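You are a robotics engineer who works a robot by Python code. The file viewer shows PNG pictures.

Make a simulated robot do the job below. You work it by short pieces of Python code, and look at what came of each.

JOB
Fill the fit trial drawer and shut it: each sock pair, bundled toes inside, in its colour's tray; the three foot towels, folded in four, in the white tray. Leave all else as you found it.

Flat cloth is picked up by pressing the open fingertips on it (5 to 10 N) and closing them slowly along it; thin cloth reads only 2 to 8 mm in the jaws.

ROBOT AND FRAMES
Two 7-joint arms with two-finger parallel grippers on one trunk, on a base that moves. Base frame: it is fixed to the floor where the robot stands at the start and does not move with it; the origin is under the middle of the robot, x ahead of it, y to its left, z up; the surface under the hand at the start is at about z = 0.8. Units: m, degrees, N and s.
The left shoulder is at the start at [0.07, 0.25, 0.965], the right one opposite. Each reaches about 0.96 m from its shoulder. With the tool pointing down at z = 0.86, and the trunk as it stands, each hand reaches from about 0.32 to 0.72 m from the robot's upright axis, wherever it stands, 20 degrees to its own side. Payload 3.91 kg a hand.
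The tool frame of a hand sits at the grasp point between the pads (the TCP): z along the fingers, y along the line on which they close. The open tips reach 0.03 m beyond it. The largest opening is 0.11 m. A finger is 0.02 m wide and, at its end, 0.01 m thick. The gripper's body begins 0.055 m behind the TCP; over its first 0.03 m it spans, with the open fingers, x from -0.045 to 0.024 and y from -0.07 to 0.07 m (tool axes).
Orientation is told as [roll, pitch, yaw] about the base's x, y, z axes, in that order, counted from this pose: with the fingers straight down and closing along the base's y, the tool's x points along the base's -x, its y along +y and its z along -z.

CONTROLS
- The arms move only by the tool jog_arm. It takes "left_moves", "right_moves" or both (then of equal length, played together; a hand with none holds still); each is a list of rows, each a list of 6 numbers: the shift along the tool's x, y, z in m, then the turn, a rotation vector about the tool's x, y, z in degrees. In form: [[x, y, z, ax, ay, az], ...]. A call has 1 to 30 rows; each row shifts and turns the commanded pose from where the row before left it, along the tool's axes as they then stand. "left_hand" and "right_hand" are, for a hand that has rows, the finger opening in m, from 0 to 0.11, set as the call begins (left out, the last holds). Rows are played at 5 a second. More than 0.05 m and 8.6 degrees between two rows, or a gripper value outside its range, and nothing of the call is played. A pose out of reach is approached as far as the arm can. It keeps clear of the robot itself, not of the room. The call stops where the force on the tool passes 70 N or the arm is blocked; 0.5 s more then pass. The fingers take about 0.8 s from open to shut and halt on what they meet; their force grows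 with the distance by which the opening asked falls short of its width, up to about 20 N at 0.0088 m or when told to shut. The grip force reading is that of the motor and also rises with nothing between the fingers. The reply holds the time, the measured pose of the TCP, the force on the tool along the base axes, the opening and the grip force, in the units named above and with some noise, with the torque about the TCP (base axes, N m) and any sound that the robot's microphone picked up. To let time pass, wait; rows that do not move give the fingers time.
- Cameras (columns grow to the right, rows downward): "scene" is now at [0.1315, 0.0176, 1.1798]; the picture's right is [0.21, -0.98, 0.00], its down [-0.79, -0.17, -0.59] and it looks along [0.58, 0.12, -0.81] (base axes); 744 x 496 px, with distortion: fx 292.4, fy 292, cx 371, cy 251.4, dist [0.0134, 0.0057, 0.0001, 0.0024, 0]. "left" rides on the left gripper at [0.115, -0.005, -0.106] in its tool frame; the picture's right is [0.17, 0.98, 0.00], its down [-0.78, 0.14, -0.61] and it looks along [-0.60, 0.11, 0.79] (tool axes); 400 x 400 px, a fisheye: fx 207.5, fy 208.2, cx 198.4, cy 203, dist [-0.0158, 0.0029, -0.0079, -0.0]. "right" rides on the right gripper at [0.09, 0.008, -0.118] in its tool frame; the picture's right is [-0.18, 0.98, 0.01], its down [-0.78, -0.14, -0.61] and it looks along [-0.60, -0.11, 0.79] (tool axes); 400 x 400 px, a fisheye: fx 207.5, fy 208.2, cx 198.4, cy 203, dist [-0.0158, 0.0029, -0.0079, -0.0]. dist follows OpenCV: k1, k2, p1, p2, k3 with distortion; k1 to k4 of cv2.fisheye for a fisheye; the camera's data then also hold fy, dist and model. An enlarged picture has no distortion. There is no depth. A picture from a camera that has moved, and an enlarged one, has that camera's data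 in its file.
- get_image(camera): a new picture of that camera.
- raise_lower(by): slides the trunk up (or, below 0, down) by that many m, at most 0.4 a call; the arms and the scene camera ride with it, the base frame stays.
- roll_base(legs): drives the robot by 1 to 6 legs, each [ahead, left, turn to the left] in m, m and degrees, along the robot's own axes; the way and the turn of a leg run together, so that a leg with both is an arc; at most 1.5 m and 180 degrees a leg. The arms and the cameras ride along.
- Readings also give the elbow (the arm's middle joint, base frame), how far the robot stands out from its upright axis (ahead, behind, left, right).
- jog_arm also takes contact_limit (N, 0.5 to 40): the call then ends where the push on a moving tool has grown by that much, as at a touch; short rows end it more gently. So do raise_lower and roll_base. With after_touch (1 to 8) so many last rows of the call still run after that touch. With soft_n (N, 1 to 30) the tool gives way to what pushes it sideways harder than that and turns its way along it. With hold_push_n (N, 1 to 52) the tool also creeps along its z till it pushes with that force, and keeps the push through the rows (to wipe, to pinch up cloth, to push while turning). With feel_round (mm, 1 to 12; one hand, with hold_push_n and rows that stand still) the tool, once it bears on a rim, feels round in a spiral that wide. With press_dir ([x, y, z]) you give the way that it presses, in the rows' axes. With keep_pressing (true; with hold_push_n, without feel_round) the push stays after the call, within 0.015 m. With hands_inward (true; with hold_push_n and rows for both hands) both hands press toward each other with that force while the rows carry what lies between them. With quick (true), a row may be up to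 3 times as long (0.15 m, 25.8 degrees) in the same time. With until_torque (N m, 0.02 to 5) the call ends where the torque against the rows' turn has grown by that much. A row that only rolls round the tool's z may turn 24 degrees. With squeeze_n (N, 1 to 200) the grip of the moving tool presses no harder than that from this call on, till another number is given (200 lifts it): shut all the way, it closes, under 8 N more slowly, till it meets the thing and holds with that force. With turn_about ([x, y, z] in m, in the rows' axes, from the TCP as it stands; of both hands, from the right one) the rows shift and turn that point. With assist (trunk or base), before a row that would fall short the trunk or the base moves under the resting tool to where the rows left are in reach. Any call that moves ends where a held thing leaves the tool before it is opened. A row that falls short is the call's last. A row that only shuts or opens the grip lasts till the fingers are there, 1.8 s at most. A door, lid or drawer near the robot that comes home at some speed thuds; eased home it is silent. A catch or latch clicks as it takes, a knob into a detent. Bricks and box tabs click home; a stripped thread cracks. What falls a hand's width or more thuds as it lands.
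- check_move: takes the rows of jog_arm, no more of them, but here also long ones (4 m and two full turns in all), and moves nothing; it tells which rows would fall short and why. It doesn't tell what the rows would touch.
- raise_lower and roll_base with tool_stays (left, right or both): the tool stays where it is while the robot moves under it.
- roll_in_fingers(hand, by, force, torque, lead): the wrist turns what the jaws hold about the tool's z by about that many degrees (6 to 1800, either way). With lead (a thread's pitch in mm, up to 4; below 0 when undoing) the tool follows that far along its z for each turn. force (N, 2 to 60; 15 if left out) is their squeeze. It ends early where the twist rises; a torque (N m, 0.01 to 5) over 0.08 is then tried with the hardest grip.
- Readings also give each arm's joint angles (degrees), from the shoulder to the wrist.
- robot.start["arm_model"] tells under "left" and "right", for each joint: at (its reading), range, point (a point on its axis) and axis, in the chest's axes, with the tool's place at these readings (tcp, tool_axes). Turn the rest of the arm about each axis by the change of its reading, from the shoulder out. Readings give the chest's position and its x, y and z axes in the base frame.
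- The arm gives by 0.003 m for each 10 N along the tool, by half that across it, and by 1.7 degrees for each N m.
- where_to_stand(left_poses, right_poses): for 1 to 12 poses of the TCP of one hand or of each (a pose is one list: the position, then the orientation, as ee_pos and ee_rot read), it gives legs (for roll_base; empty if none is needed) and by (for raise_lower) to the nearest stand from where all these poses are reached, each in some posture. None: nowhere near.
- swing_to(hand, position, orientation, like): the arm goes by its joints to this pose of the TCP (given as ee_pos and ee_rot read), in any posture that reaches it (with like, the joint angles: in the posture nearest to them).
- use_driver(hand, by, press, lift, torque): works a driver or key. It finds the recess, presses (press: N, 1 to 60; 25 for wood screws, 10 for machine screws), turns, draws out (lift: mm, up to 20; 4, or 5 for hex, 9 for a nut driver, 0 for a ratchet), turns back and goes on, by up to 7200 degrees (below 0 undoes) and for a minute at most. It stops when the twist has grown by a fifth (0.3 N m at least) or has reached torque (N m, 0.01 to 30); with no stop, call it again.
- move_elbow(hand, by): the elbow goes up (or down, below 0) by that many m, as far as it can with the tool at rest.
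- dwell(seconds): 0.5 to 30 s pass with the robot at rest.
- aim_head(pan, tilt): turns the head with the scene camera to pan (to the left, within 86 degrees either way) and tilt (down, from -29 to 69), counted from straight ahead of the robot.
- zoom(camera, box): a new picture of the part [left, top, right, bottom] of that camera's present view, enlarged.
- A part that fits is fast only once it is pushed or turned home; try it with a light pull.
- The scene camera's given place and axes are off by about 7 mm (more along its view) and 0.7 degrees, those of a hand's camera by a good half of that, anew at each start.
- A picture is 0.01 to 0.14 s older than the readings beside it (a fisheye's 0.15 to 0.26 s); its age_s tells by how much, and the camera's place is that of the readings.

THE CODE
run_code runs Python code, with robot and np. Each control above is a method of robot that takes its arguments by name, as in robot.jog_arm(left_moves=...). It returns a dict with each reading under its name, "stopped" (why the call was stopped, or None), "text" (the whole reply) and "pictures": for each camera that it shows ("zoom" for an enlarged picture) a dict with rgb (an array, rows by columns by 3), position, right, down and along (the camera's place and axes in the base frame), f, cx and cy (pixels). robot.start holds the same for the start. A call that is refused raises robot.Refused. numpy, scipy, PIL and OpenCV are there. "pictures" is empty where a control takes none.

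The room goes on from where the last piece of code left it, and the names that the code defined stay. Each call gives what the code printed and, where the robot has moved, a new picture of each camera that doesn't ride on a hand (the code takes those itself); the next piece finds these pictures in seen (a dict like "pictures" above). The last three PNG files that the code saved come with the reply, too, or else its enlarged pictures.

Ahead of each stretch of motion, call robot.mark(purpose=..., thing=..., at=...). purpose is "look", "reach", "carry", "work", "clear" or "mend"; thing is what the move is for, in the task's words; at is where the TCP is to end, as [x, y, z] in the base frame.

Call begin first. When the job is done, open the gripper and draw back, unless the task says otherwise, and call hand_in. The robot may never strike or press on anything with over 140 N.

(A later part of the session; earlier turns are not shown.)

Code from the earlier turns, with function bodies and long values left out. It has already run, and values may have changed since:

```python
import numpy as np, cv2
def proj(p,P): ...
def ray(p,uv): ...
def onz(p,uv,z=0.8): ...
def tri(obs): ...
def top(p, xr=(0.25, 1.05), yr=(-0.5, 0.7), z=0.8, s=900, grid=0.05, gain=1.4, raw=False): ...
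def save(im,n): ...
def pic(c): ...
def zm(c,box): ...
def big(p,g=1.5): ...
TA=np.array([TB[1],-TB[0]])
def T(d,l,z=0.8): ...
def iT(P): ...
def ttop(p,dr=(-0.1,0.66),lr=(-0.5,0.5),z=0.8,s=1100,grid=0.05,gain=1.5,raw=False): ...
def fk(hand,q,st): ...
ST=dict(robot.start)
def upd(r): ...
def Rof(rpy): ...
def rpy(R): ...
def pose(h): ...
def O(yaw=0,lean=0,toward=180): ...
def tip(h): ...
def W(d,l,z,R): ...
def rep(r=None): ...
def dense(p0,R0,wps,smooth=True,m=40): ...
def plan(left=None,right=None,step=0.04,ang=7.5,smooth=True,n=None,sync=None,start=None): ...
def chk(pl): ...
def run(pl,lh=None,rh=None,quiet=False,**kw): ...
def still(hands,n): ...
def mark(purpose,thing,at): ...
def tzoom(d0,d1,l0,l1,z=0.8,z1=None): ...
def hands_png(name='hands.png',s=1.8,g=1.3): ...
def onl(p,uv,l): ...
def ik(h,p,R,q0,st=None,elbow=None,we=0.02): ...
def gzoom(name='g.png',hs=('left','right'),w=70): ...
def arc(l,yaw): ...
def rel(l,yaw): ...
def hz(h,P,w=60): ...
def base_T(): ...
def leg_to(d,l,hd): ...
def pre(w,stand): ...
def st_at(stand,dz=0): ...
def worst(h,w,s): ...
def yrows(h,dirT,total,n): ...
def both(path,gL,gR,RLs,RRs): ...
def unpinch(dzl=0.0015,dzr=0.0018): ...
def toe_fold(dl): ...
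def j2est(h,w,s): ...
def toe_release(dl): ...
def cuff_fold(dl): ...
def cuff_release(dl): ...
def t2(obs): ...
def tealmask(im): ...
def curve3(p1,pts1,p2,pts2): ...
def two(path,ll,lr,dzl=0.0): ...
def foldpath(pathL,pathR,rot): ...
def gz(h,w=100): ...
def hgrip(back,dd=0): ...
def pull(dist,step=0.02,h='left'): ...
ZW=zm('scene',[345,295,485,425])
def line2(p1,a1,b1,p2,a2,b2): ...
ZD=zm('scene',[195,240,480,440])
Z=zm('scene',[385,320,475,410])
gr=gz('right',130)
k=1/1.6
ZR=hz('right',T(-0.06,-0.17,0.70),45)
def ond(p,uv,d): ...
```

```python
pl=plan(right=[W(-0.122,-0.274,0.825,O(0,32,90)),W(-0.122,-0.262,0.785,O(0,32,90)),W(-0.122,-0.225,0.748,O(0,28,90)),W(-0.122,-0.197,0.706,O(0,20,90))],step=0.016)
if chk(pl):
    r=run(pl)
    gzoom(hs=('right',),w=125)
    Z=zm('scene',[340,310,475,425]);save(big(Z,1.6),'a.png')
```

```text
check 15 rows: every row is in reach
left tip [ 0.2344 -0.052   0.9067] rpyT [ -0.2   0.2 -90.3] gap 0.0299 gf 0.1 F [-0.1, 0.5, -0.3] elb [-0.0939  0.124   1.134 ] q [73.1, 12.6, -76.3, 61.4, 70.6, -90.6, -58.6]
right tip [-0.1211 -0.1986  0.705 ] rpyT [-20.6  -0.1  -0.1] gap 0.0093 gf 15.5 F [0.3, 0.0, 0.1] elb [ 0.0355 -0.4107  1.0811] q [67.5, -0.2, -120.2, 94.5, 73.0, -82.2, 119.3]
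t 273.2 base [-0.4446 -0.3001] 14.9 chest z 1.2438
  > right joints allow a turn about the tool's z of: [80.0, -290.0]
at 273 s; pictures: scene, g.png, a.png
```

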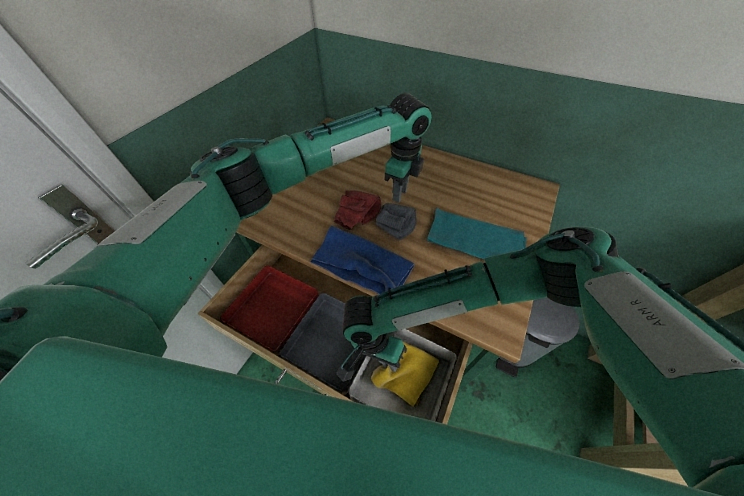

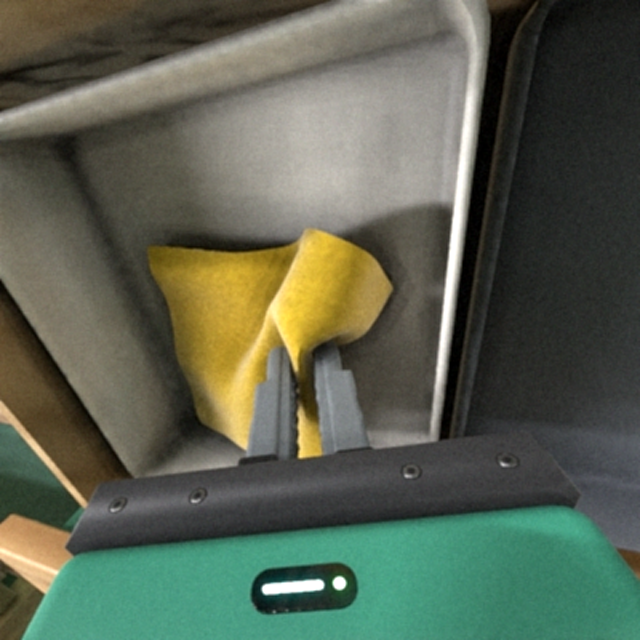

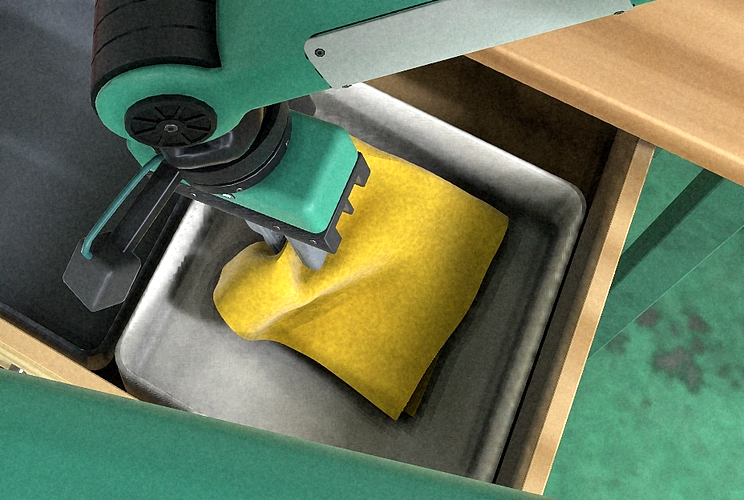

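```python
r=run(plan(right=[W(-0.122,-0.192,0.697,O(0,17,90))],step=0.008),quiet=True)
mark('clear','yellow foot towel',T(-0.11,-0.18,0.84))
r=run(plan(right=[W(-0.122,-0.191,0.706,O(0,17,90)),W(-0.122,-0.178,0.735,O(0,17,90)),W(-0.115,-0.178,0.80,O(0,10,90))],step=0.012),rh=0.028)
gzoom(hs=('right',),w=125)
Z=zm('scene',[340,310,475,425]);save(big(Z,1.6),'a.png')
```

```text
left tip [ 0.2344 -0.0521  0.9067] rpyT [ -0.3   0.2 -90.3] gap 0.0299 gf 0.0 F [-0.2, 0.6, -0.1] elb [-0.0939  0.124   1.134 ] q [73.1, 12.6, -76.3, 61.4, 70.6, -90.6, -58.6]
right tip [-0.1157 -0.1784  0.8002] rpyT [-9.8  0.   0.1] gap 0.0281 gf 0.0 F [-0.2, -0.1, -0.2] elb [ 0.0643 -0.4438  1.132 ] q [74.8, 5.6, -112.3, 108.5, 72.6, -81.6, 123.2]
t 276.6 base [-0.4446 -0.3001] 14.9 chest z 1.244
  > right joints allow a turn about the tool's z of: [70.0, -290.0]
at 277 s; pictures: scene, g.png, a.png
```

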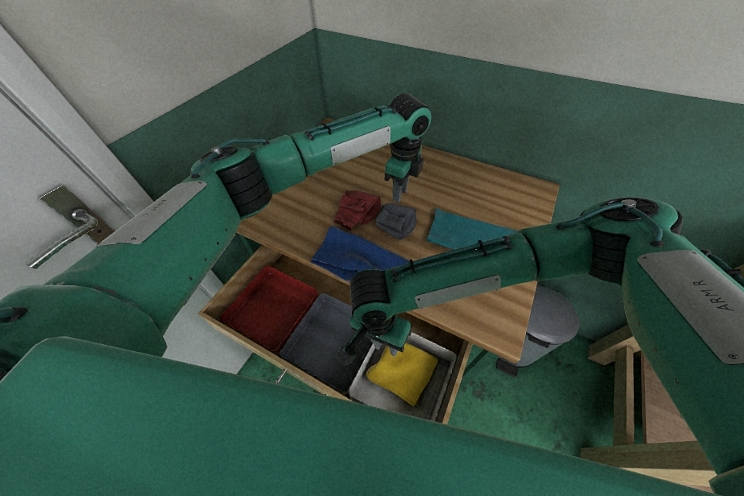

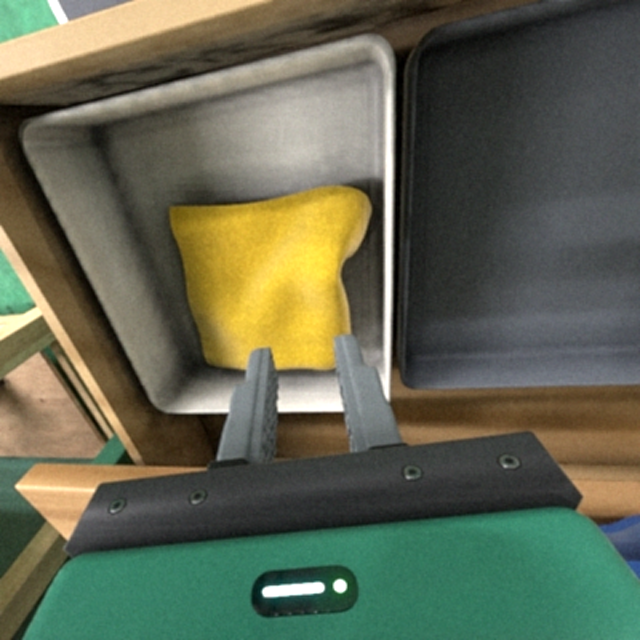

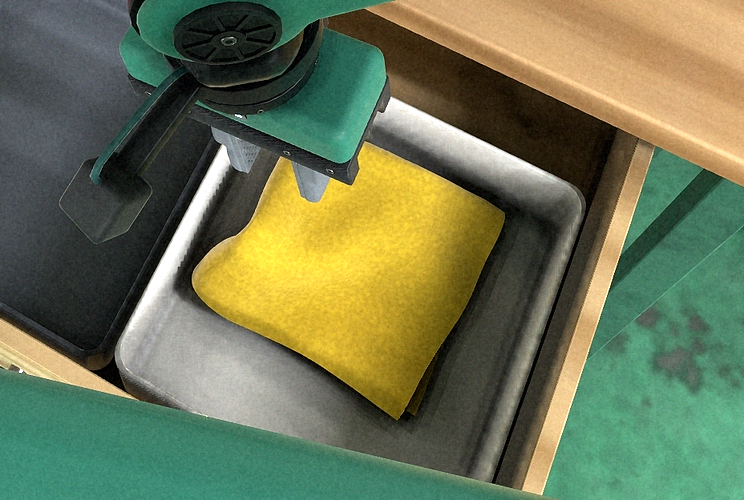

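```python
gr=gz('right',125);k=1/1.6
for nm,a_,b_ in(('near-right top',(170,207),(397,420)),('far-right',(208,366),(505,211)),('bulge',(368,200),(193,285))):
    print(nm,t2([(gr,(a_[0]*k,a_[1]*k)),(Z,b_)]))
ZR=hz('right',T(-0.165,-0.22,0.68),48);save(cv2.resize(big(ZR,1.5),None,fx=2.2,fy=2.2,interpolation=cv2.INTER_CUBIC),'g.png')
Z2=zm('scene',[358,355,438,412]);save(big(Z2,2.4),'a.png')
save(ttop(Z,dr=(-0.24,-0.02),lr=(-0.35,-0.12),z=0.685,s=3200,grid=0.02,gain=1.8),'b.png')
```

```text
near-right top (array([-0.1753, -0.2868,  0.6759]), array([0., 0.]))
far-right (array([-0.0432, -0.3008,  0.6816]), array([0.001, 0.001]))
bulge (array([-0.1501, -0.1479,  0.6137]), array([0.002, 0.002]))
at 277 s; pictures: g.png, a.png, b.png
```

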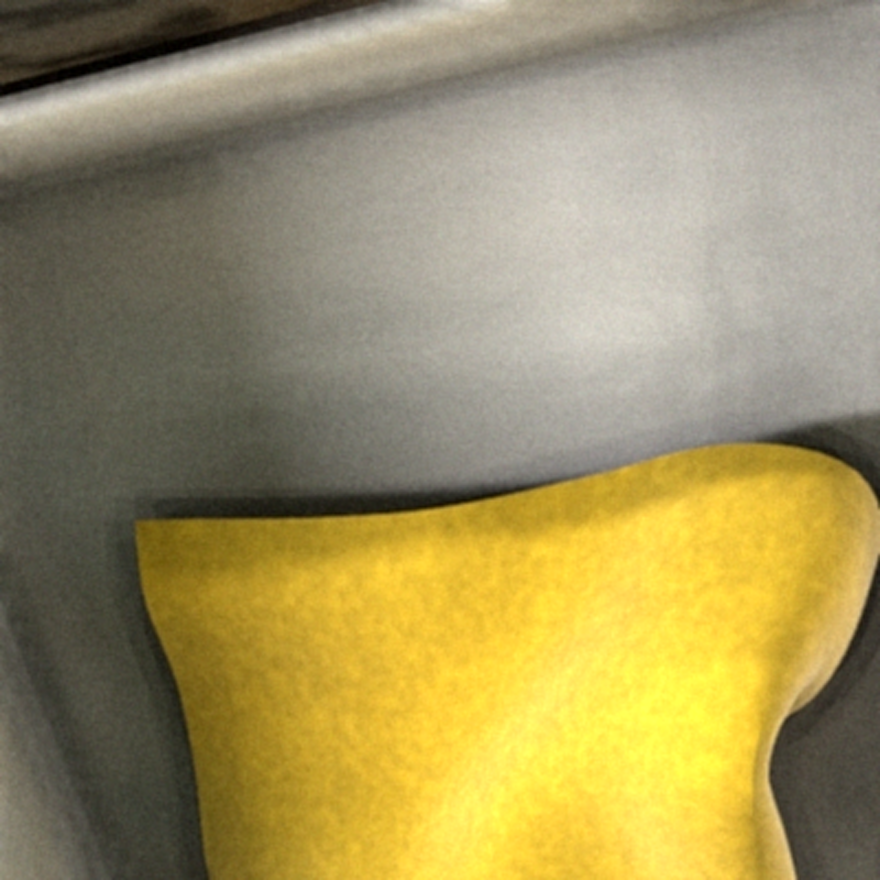

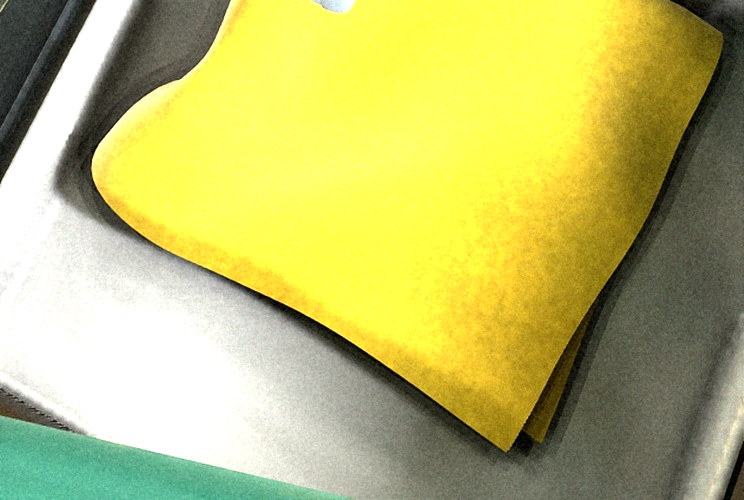

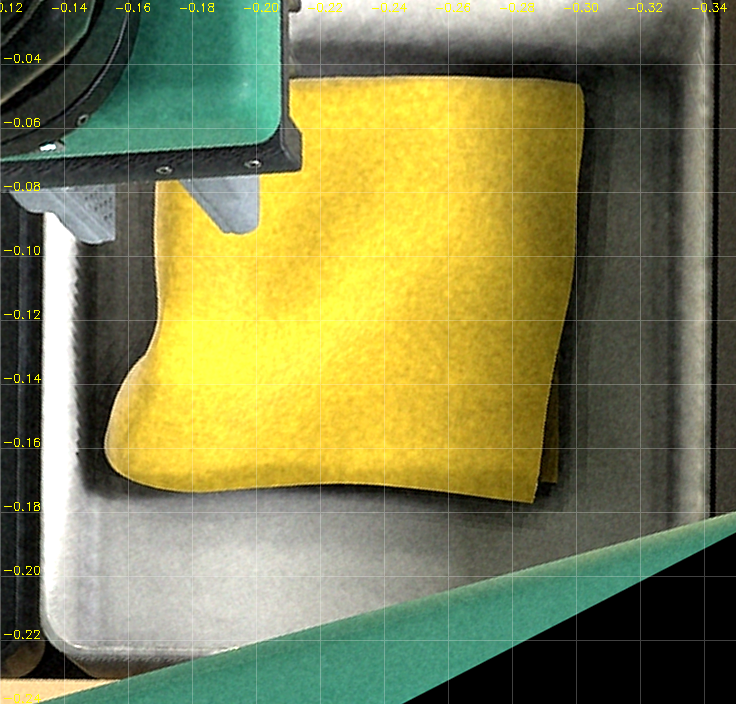

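```python
Z=tzoom(0.17,0.38,-0.45,-0.11)
mark('reach','teal foot towel, middle',T(0.293,-0.276,0.84))
RTl=O(6)
pl=plan(right=[W(-0.06,-0.2,0.86,O(1,4,90)),W(0.2,-0.268,0.90,O(5)),W(0.293,-0.276,0.865,RTl)],step=0.04)
if chk(pl):
    r=run(pl,rh=0.08)
    R=pic('right');save(ttop(R,dr=(0.18,0.40),lr=(-0.45,-0.11),z=0.815,s=2600,grid=0.02,gain=1.2),'b.png')
    Z=zm('scene',[340,310,475,425]);save(big(Z,1.5),'a.png')
```

```text
check 13 rows: every row is in reach
left tip [ 0.2346 -0.0527  0.9067] rpyT [ -0.3   0.2 -90.3] gap 0.0299 gf 0.1 F [-0.5, 0.9, -0.5] elb [-0.0939  0.124   1.134 ] q [73.1, 12.7, -76.3, 61.6, 70.6, -90.7, -58.5]
right tip [ 0.293  -0.2767  0.8642] rpyT [0.2 0.2 6. ] gap 0.08 gf 0.2 F [-0.2, 0.0, -0.2] elb [ 0.082  -0.5674  1.1942] q [83.0, 24.0, -102.6, 66.1, 90.4, -73.1, 51.8]
t 280.3 base [-0.4446 -0.3001] 14.9 chest z 1.2435
  > right joints allow a turn about the tool's z of: [120.0, -220.0]
at 280 s; pictures: scene, b.png, a.png
```

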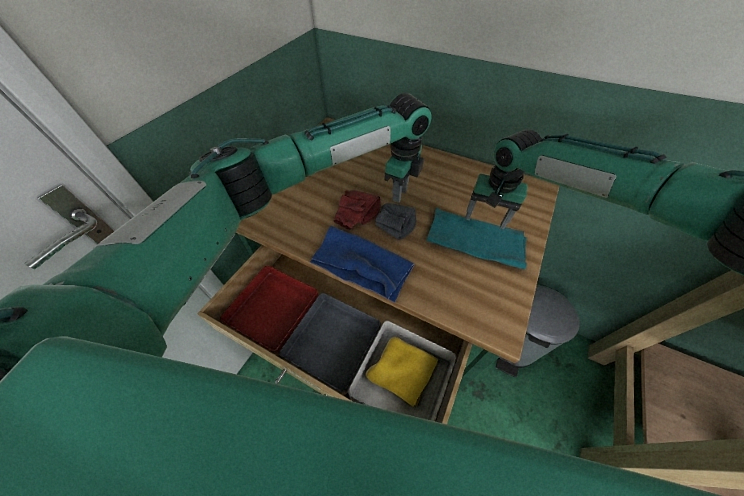

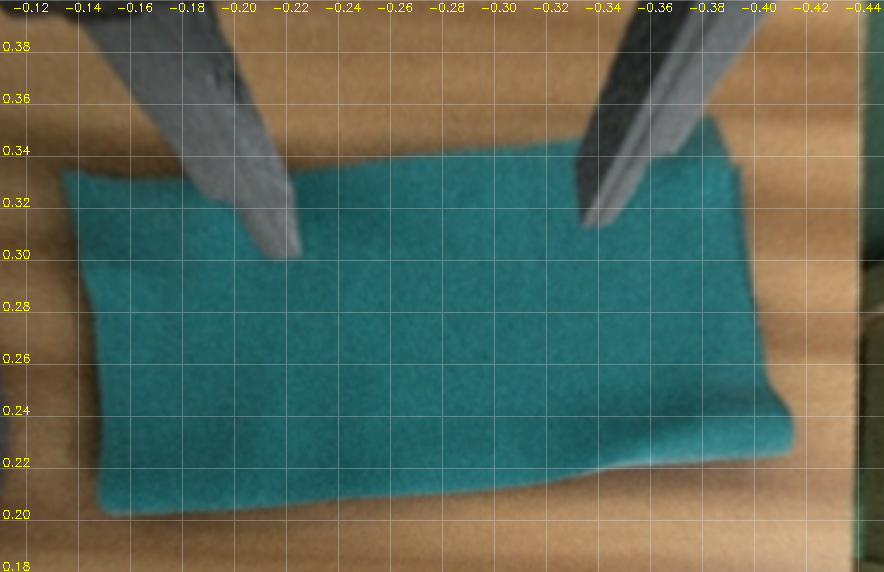

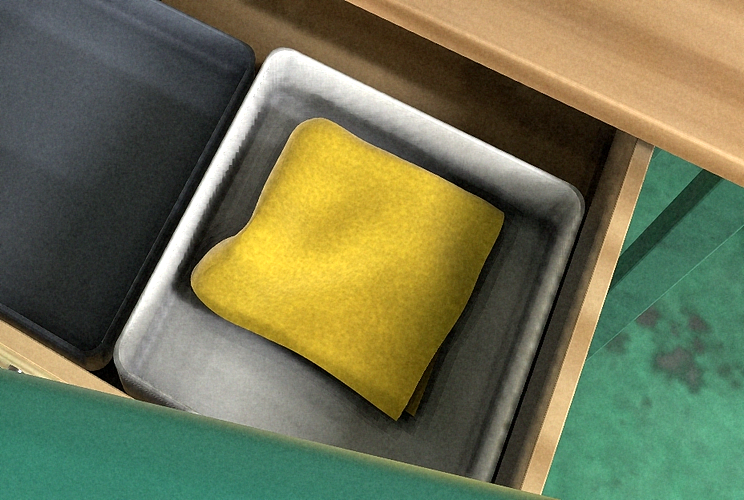

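```python
r=run(plan(right=[W(0.288,-0.271,0.83,RTl),W(0.288,-0.271,0.8135,RTl)],step=0.018),quiet=True)
r=run(still(['right'],6),hold_push_n=8,quiet=True)
r=run(still(['right'],5),rh=0.0,hold_push_n=8,squeeze_n=7.8)
gzoom(w=110)
Z=tzoom(0.17,0.38,-0.45,-0.11,z1=0.85);save(big(Z,1.7),'a.png')
```

```text
left tip [ 0.2343 -0.0528  0.907 ] rpyT [ -0.2   0.2 -90.3] gap 0.0299 gf 0.0 F [-0.2, 0.6, -0.3] elb [-0.0939  0.124   1.134 ] q [73.1, 12.7, -76.3, 61.5, 70.6, -90.7, -58.6]
right tip [ 0.289  -0.2706  0.8099] rpyT [ 0.1 -0.2  6.1] gap 0.0203 gf 7.1 F [-0.1, 0.1, 8.0] elb [ 0.0786 -0.5528  1.16  ] q [77.9, 21.6, -102.3, 62.0, 87.4, -69.6, 51.1]
t 287.8 base [-0.4446 -0.3001] 14.9 chest z 1.2433
  > right joints allow a turn about the tool's z of: [120.0, -220.0]
at 288 s; pictures: scene, g.png, a.png
```

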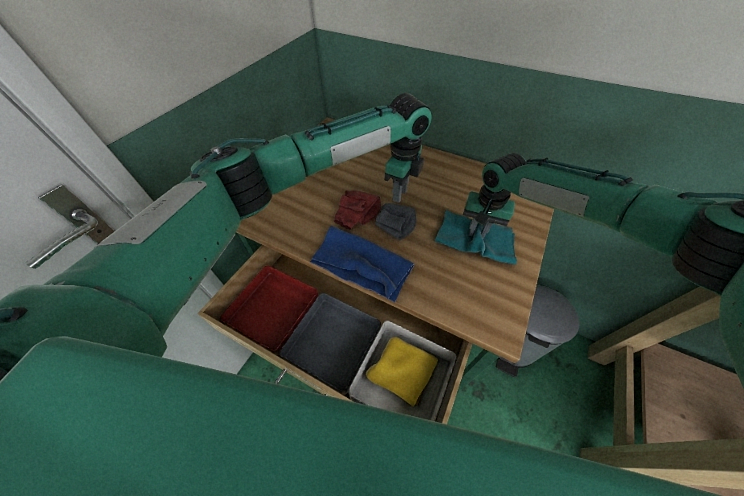

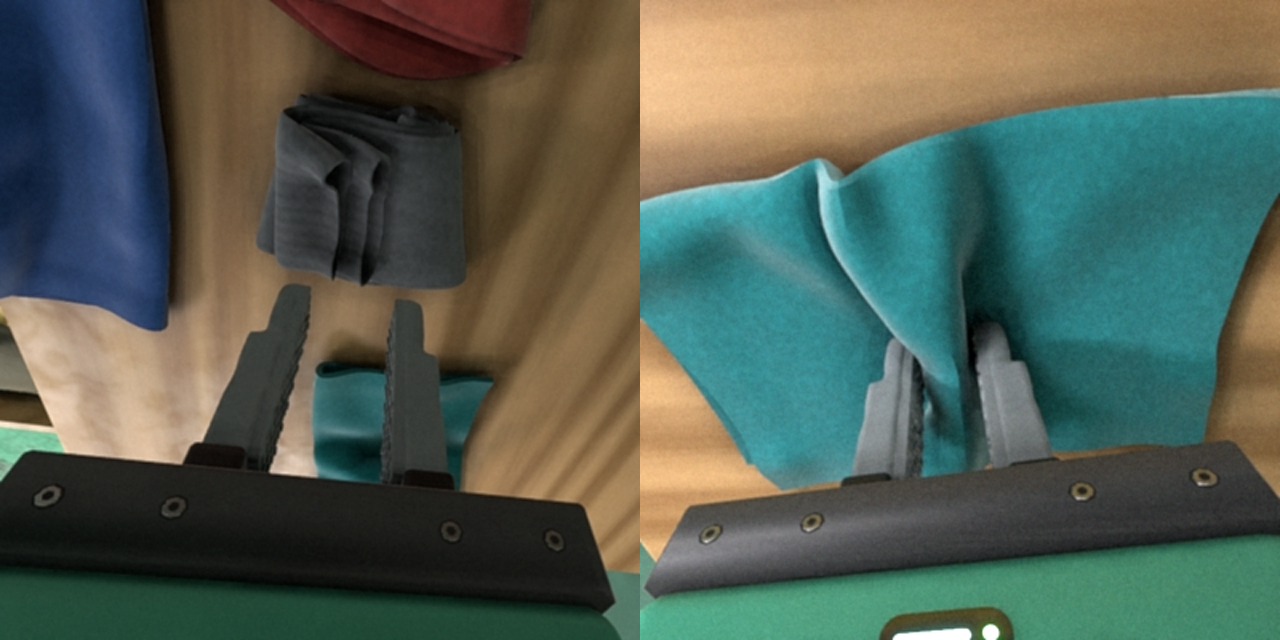

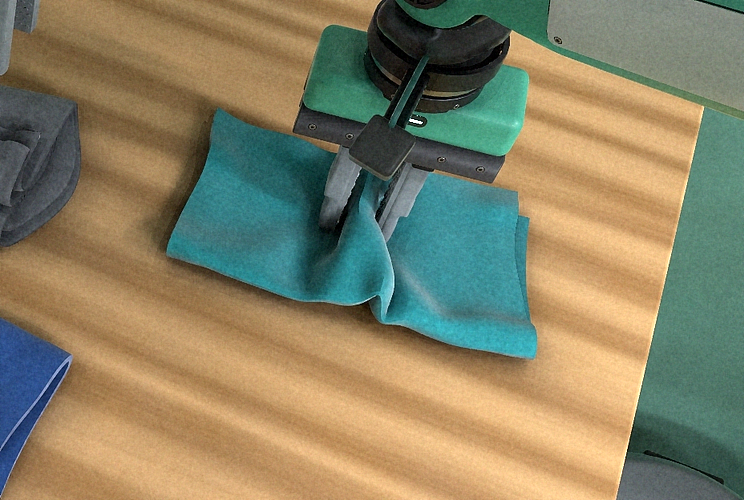

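```python
mark('carry','teal foot towel',T(-0.127,-0.277,0.745))
pl=plan(right=[W(0.287,-0.271,0.87,RTl),W(0.26,-0.268,0.935,O(5)),W(0.12,-0.25,0.955,O(2,10,270))],step=0.022)
if chk(pl):
    r=run(pl,rh=0.0,squeeze_n=18)
    ZR=hz('right',T(0.11,-0.25,0.91),80);ZL=hz('left',T(0.11,-0.25,0.89),50)
    save(np.hstack([cv2.resize(big(z_,g),None,fx=1.8,fy=1.8,interpolation=cv2.INTER_CUBIC) for z_,g in((ZL,1.8),(ZR,1.4))]),'g.png')
    Z=tzoom(0.02,0.2,-0.33,-0.17,z=0.83,z1=0.98);save(big(Z,1.7),'a.png')
```

```text
check 14 rows: every row is in reach
left tip [ 0.2346 -0.0528  0.9067] rpyT [ -0.3   0.2 -90.3] gap 0.0299 gf 0.0 F [0.0, 0.7, -0.3] elb [-0.0943  0.1248  1.131 ] q [73.4, 12.8, -76.2, 61.7, 70.8, -91.1, -58.4]
right tip [ 0.1192 -0.25    0.9506] rpyT [ 9.8 -0.1  1.9] gap 0.0116 gf 15.9 F [-0.3, 0.5, -0.4] elb [ 0.0665 -0.6513  1.225 ] q [88.1, 36.5, -97.9, 106.6, 86.6, -71.9, 83.5]
t 291.0 base [-0.4446 -0.3001] 14.9 chest z 1.2384
  > right joints allow a turn about the tool's z of: [90.0, -250.0]
at 292 s; pictures: scene, g.png, a.png
```

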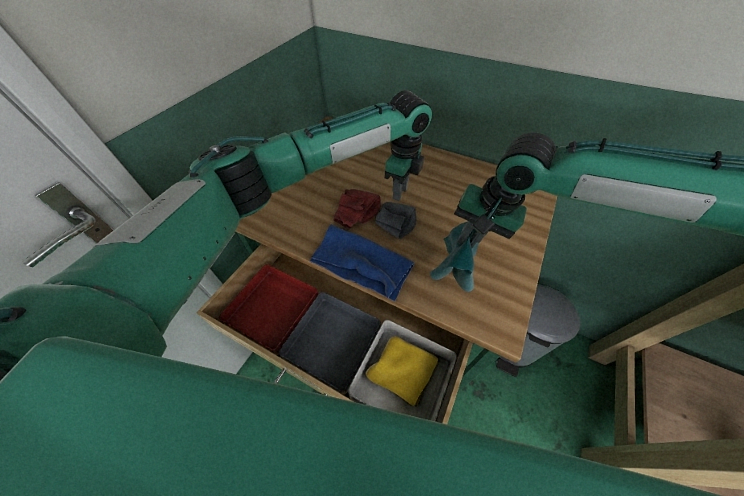

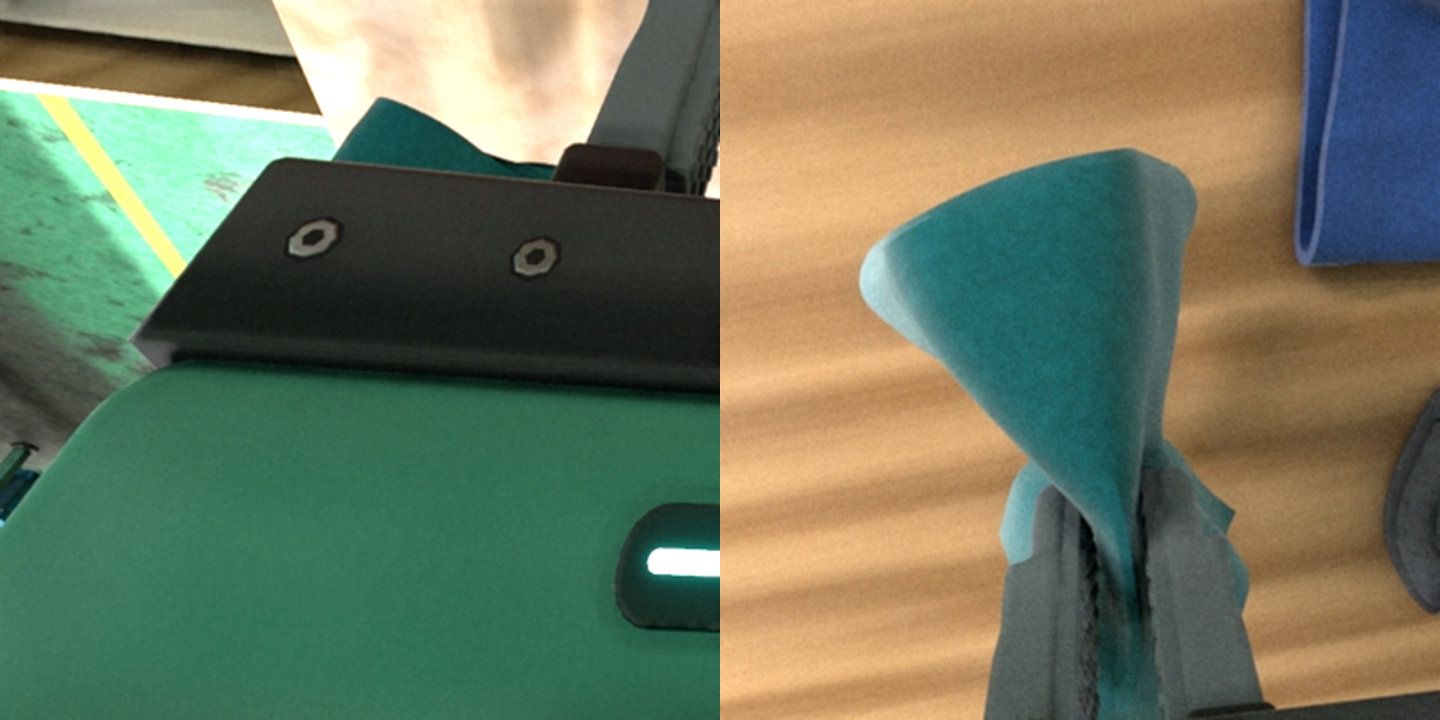

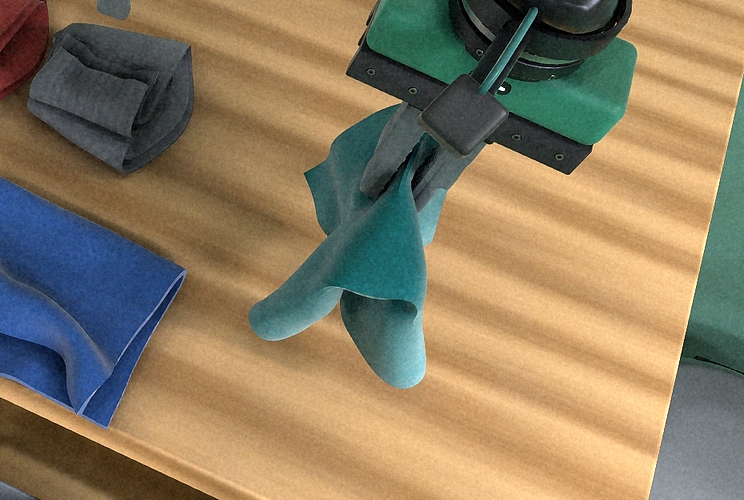

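```python
mark('work','teal foot towel, fold',T(0.11,-0.44,0.85))
pl=plan(right=[W(0.115,-0.252,0.918,O(1,22,270)),W(0.113,-0.295,0.877,O(0,36,270)),W(0.112,-0.35,0.846,O(0,45,270)),W(0.11,-0.42,0.833,O(0,48,270))],step=0.018,ang=6)
if chk(pl):
    r=run(pl)
    ZR=hz('right',T(0.10,-0.38,0.82),110)
    save(cv2.resize(big(ZR,1.4),None,fx=1.8,fy=1.8,interpolation=cv2.INTER_CUBIC),'g.png')
    Z=tzoom(0.0,0.22,-0.47,-0.26,z=0.8,z1=0.86);save(big(Z,1.7),'a.png')
```

```text
check 15 rows: every row is in reach
left tip [ 0.2346 -0.0533  0.9068] rpyT [ -0.3   0.3 -90.3] gap 0.0299 gf 0.2 F [-0.5, 0.6, -0.4] elb [-0.0946  0.1236  1.134 ] q [73.0, 12.6, -76.4, 61.2, 70.6, -90.5, -58.8]
right tip [ 0.1108 -0.4203  0.8334] rpyT [47.9 -0.2 -0.2] gap 0.0096 gf 20.2 F [-0.5, 0.1, 0.3] elb [-0.0943 -0.8457  1.152 ] q [53.3, 69.6, -86.7, 105.9, 118.6, -31.8, 19.4]
t 295.8 base [-0.4446 -0.3001] 14.9 chest z 1.2447
  > right joints allow a turn about the tool's z of: [180.0, -200.0]
at 297 s; pictures: scene, g.png, a.png
```

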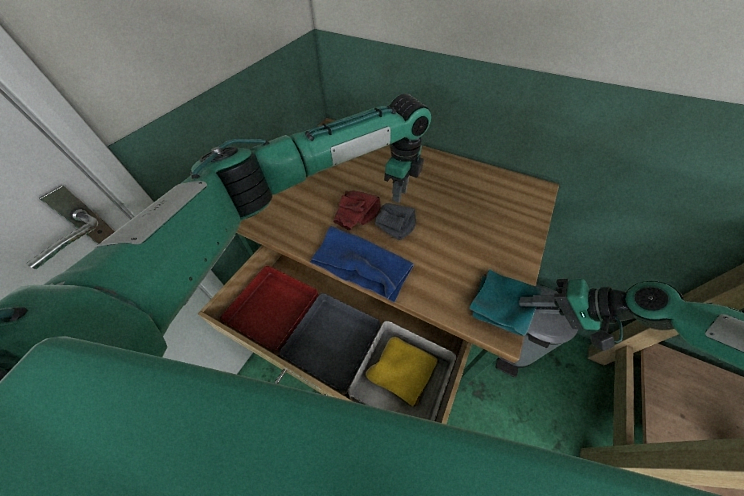

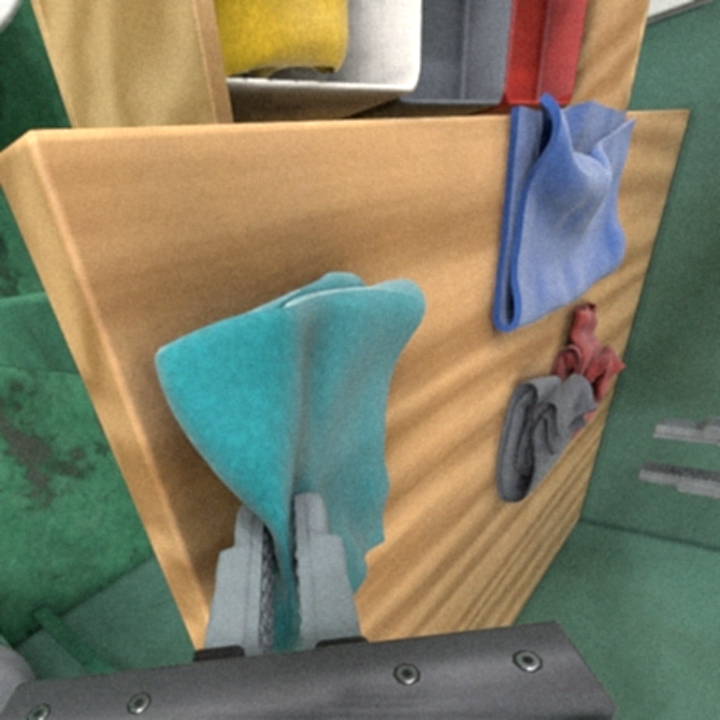

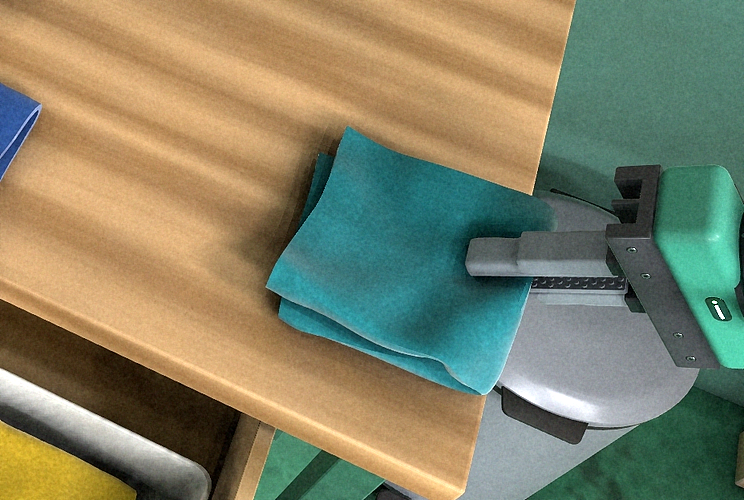

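```python
import inspect
print(iT(tip('right')), iT(tip('left')))
p=pic('scene'); save(big(p,1.0) if False else p['rgb'],'scene_now.png')
```

```text
[ 0.1108 -0.4203  0.8334] [ 0.2346 -0.0533  0.9068]
at 297 s; pictures: scene_now.png
```

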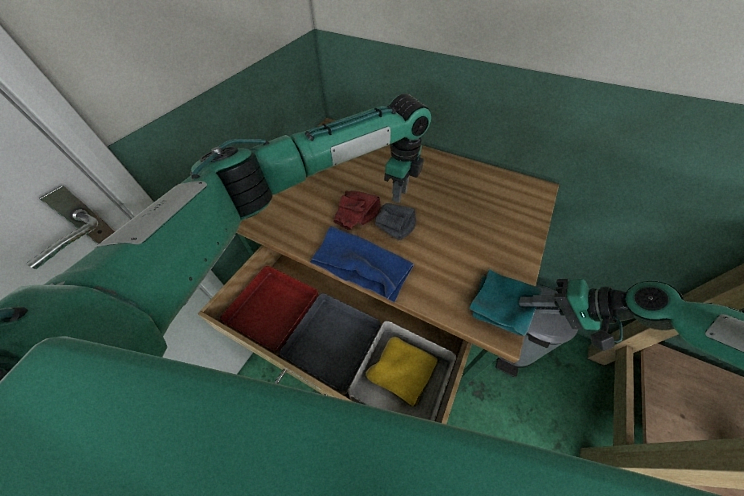

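```python
z1=zm('scene',[450,255,580,360]); z2=zm('scene',[340,310,475,425])
save(big(z1,1.5),'teal.png'); save(big(z2,1.3),'tray.png')
print(ST.keys())
print(ST.get('right_joints') if 'right_joints' in ST else [k for k in ST if 'joint' in k])
wp=[W(0.105,-0.41,0.88,O(0,46,270)),W(0.06,-0.37,0.95,O(0,44,270)),W(-0.06,-0.25,0.94,O(0,42,270)),W(-0.127,-0.13,0.88,O(0,40,270))]
pl=plan(right=wp); chk(pl)
```

```text
dict_keys(['stopped', 'text', 't', 'left_ee_pos', 'left_ee_rot', 'left_force', 'left_ft_torque', 'left_finger_gap', 'left_grasp_force', 'left_joint angles', 'left_elbow', 'right_ee_pos', 'right_ee_rot', 'right_force', 'right_ft_torque', 'right_finger_gap', 'right_grasp_force', 'right_joint angles', 'right_elbow', 'trunk travel left (down, up)', 'robot x, y, heading', 'stands out', 'chest position', 'chest axes', 'head pan, tilt', 'pictures', 'arm_model', "left joints allow a turn about the tool's z of", "right joints allow a turn about the tool's z of", 'left_mean force', 'right_mean force'])
['left_joint angles', 'right_joint angles', "left joints allow a turn about the tool's z of", "right joints allow a turn about the tool's z of"]
check 13 rows: every row is in reach
at 297 s; pictures: scene, teal.png, tray.png
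```

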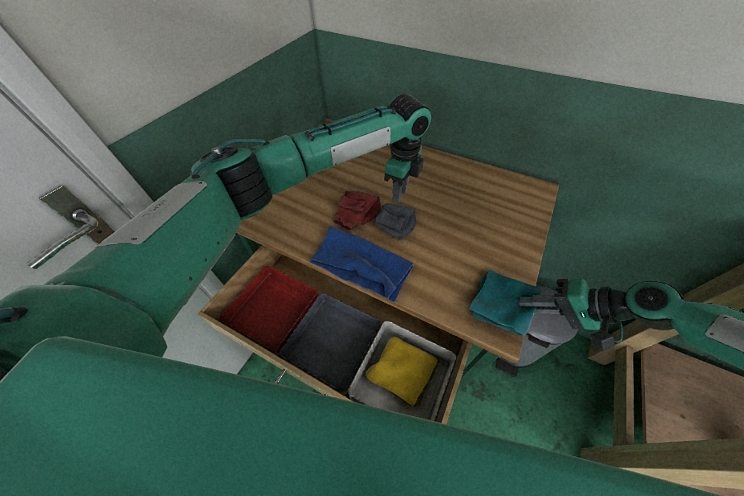

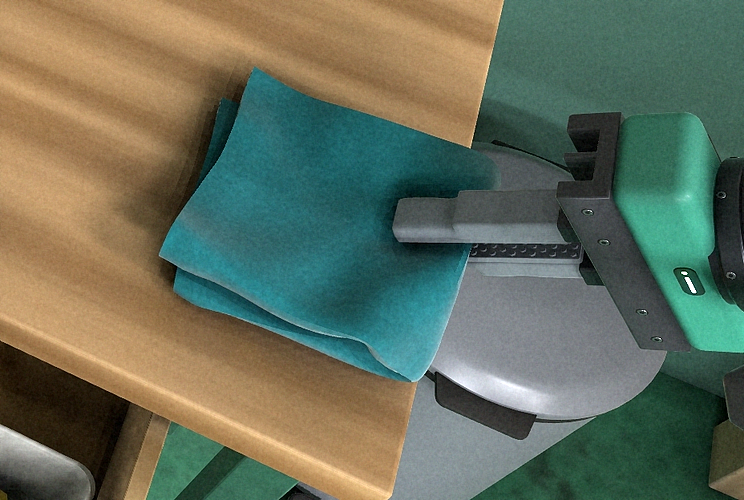

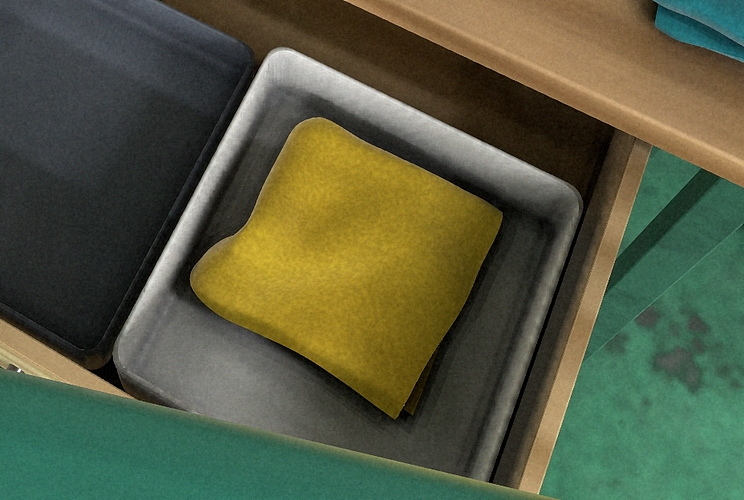

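```python
wp=[W(0.108,-0.405,0.885,O(0,47,270)),W(0.07,-0.36,0.95,O(0,45,270)),W(-0.05,-0.24,0.945,O(0,42,270)),W(-0.117,-0.125,0.875,O(0,40,270))]
pl=plan(right=wp,step=0.035)
mark('carry','teal foot towel to the white tray',wp[-1][0])
r=run(pl)
z=tzoom(-0.25,0.0,-0.33,0.05,0.66,0.92); save(big(z,1.4),'a.png')
gzoom('g.png',('right',),90)
```

```text
left tip [ 0.2345 -0.0526  0.9068] rpyT [ -0.3   0.2 -90.3] gap 0.0299 gf 0.0 F [0.0, 0.5, -0.2] elb [-0.094   0.1237  1.1341] q [73.1, 12.6, -76.3, 61.3, 70.6, -90.6, -58.7]
right tip [-0.1176 -0.1234  0.8763] rpyT [40.4  0.   0. ] gap 0.0096 gf 20.1 F [-0.5, 0.1, -0.4] elb [ 0.0169 -0.6103  1.0331] q [54.7, 27.8, -93.0, 127.6, 34.6, -57.4, 119.3]
t 300.2 base [-0.4446 -0.3001] 14.9 chest z 1.2439
  > right joints allow a turn about the tool's z of: [120.0, -360.0]
at 301 s; pictures: scene, a.png, g.png
```

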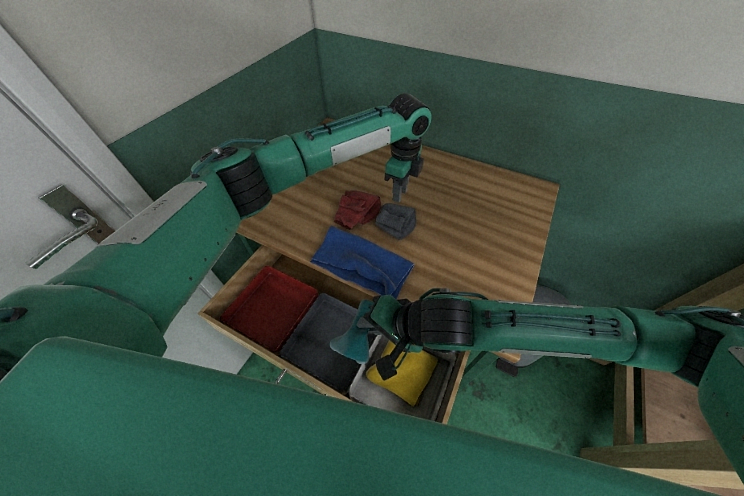

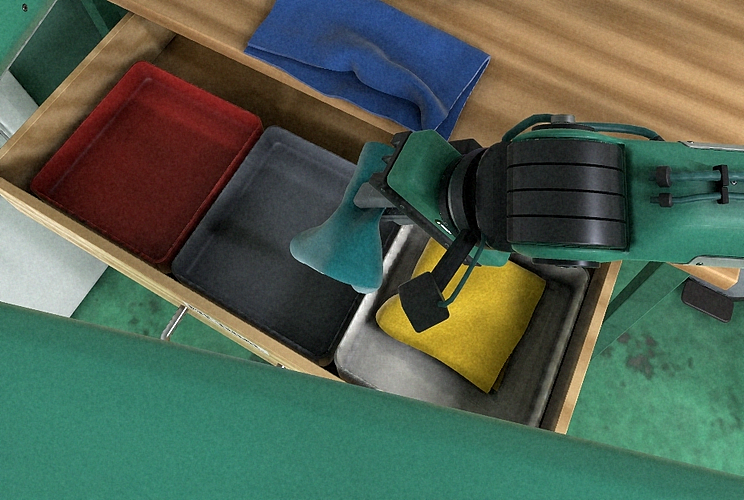

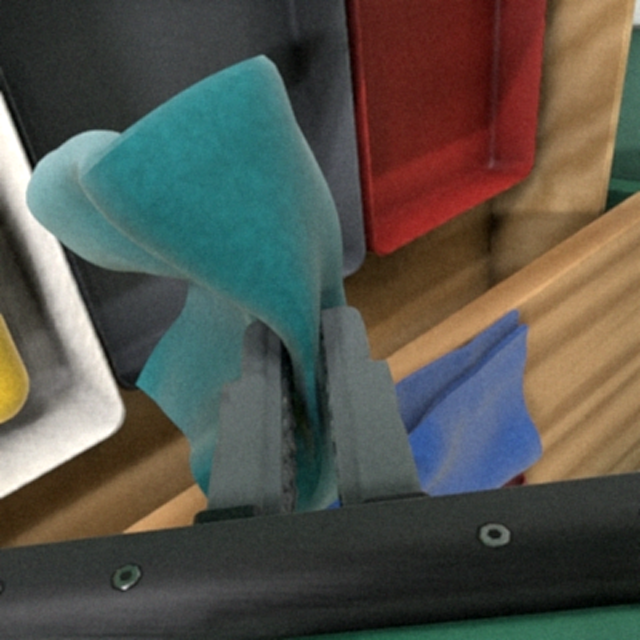

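```python
L,R=hands_png()
z=hz('left',T(-0.12,-0.11,0.82),45); save(big(z,1.5),'a.png')
z=zm('scene',[315,285,395,375]); save(big(z,1.6),'b.png')
```

```text
at 301 s; pictures: hands.png, a.png, b.png
```

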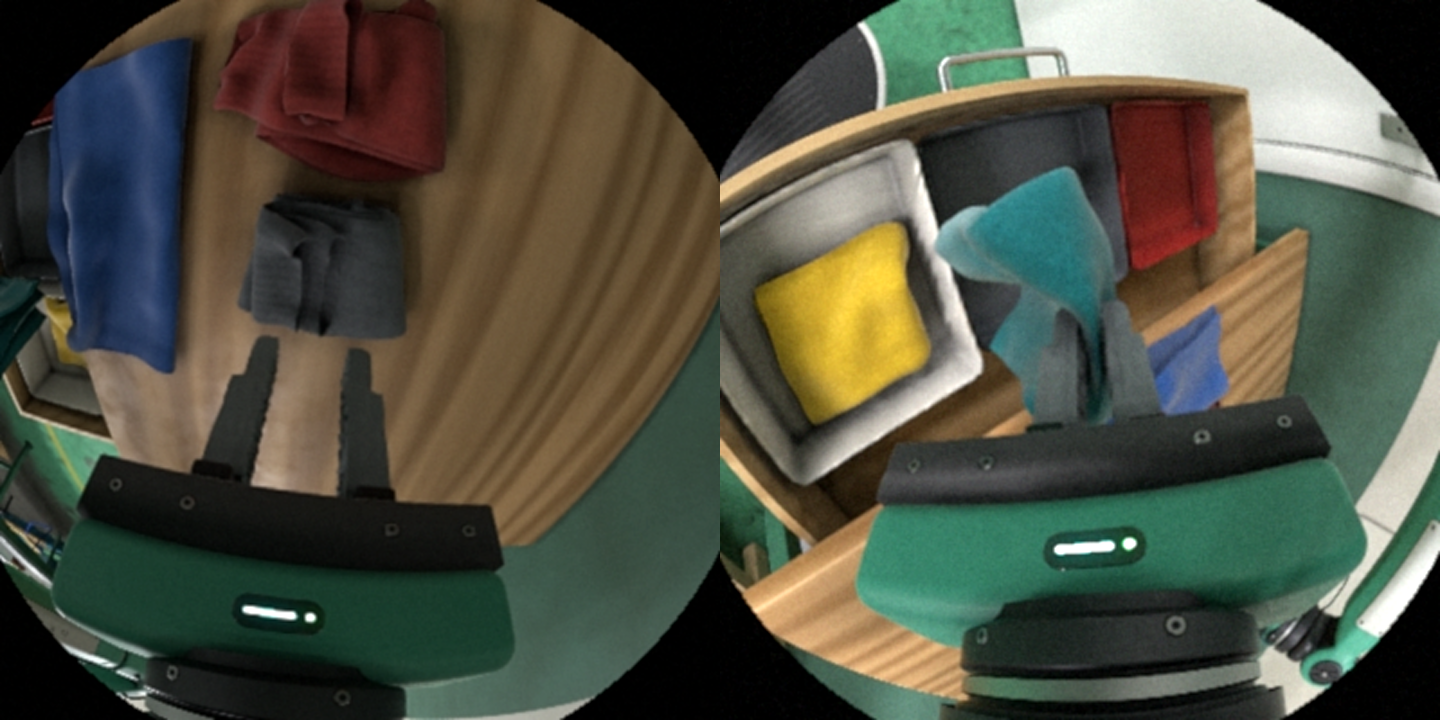

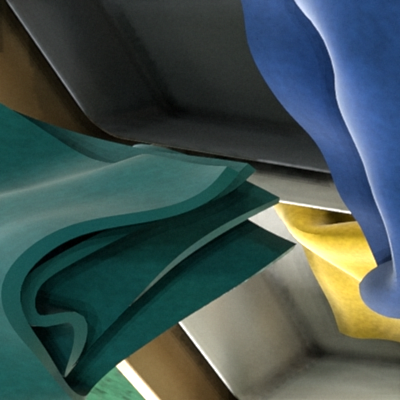

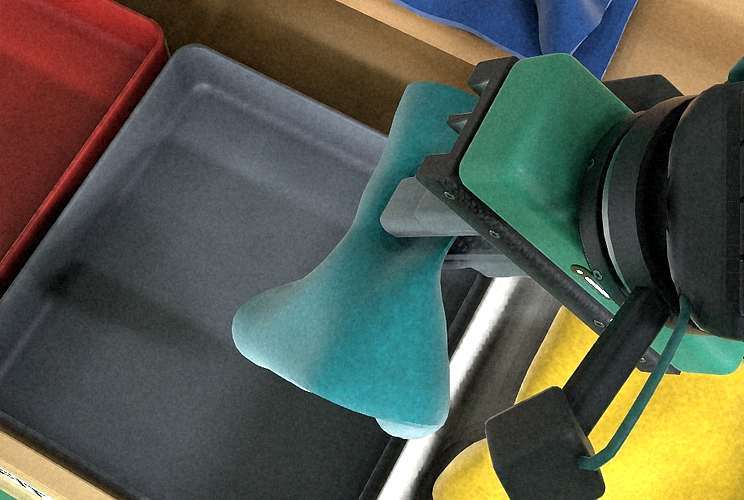

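```python
D0=-0.115
wp=[W(D0,-0.092,0.835,O(0,41,270)),W(D0,-0.10,0.795,O(0,42,270)),W(D0,-0.15,0.775,O(0,42,270)),W(D0,-0.215,0.76,O(0,38,270)),W(D0,-0.25,0.74,O(0,29,270)),W(D0,-0.275,0.718,O(0,17,270))]
pl=plan(right=wp,step=0.022,ang=5)
if chk(pl):
    mark('carry','teal foot towel into the white tray',wp[-1][0])
    r=run(pl)
    z=zm('scene',[340,300,490,425]); save(big(z,1.3),'a.png')
    gzoom('g.png',('right',),100)
```

```text
check 15 rows: every row is in reach
left tip [ 0.2345 -0.0528  0.9067] rpyT [ -0.3   0.2 -90.3] gap 0.0299 gf 0.0 F [-0.1, 0.5, -0.5] elb [-0.0936  0.1231  1.134 ] q [73.0, 12.6, -76.4, 61.2, 70.6, -90.5, -58.7]
right tip [-0.115  -0.2765  0.7186] rpyT [16.8  0.2  0.1] gap 0.0087 gf 20.3 F [-0.2, 0.9, 0.4] elb [-0.0128 -0.6814  1.0308] q [50.1, 37.8, -105.1, 121.4, 34.7, -60.8, 111.4]
t 304.5 base [-0.4446 -0.3001] 14.9 chest z 1.245
  > right joints allow a turn about the tool's z of: [140.0, -330.0]
at 305 s; pictures: scene, a.png, g.png
```

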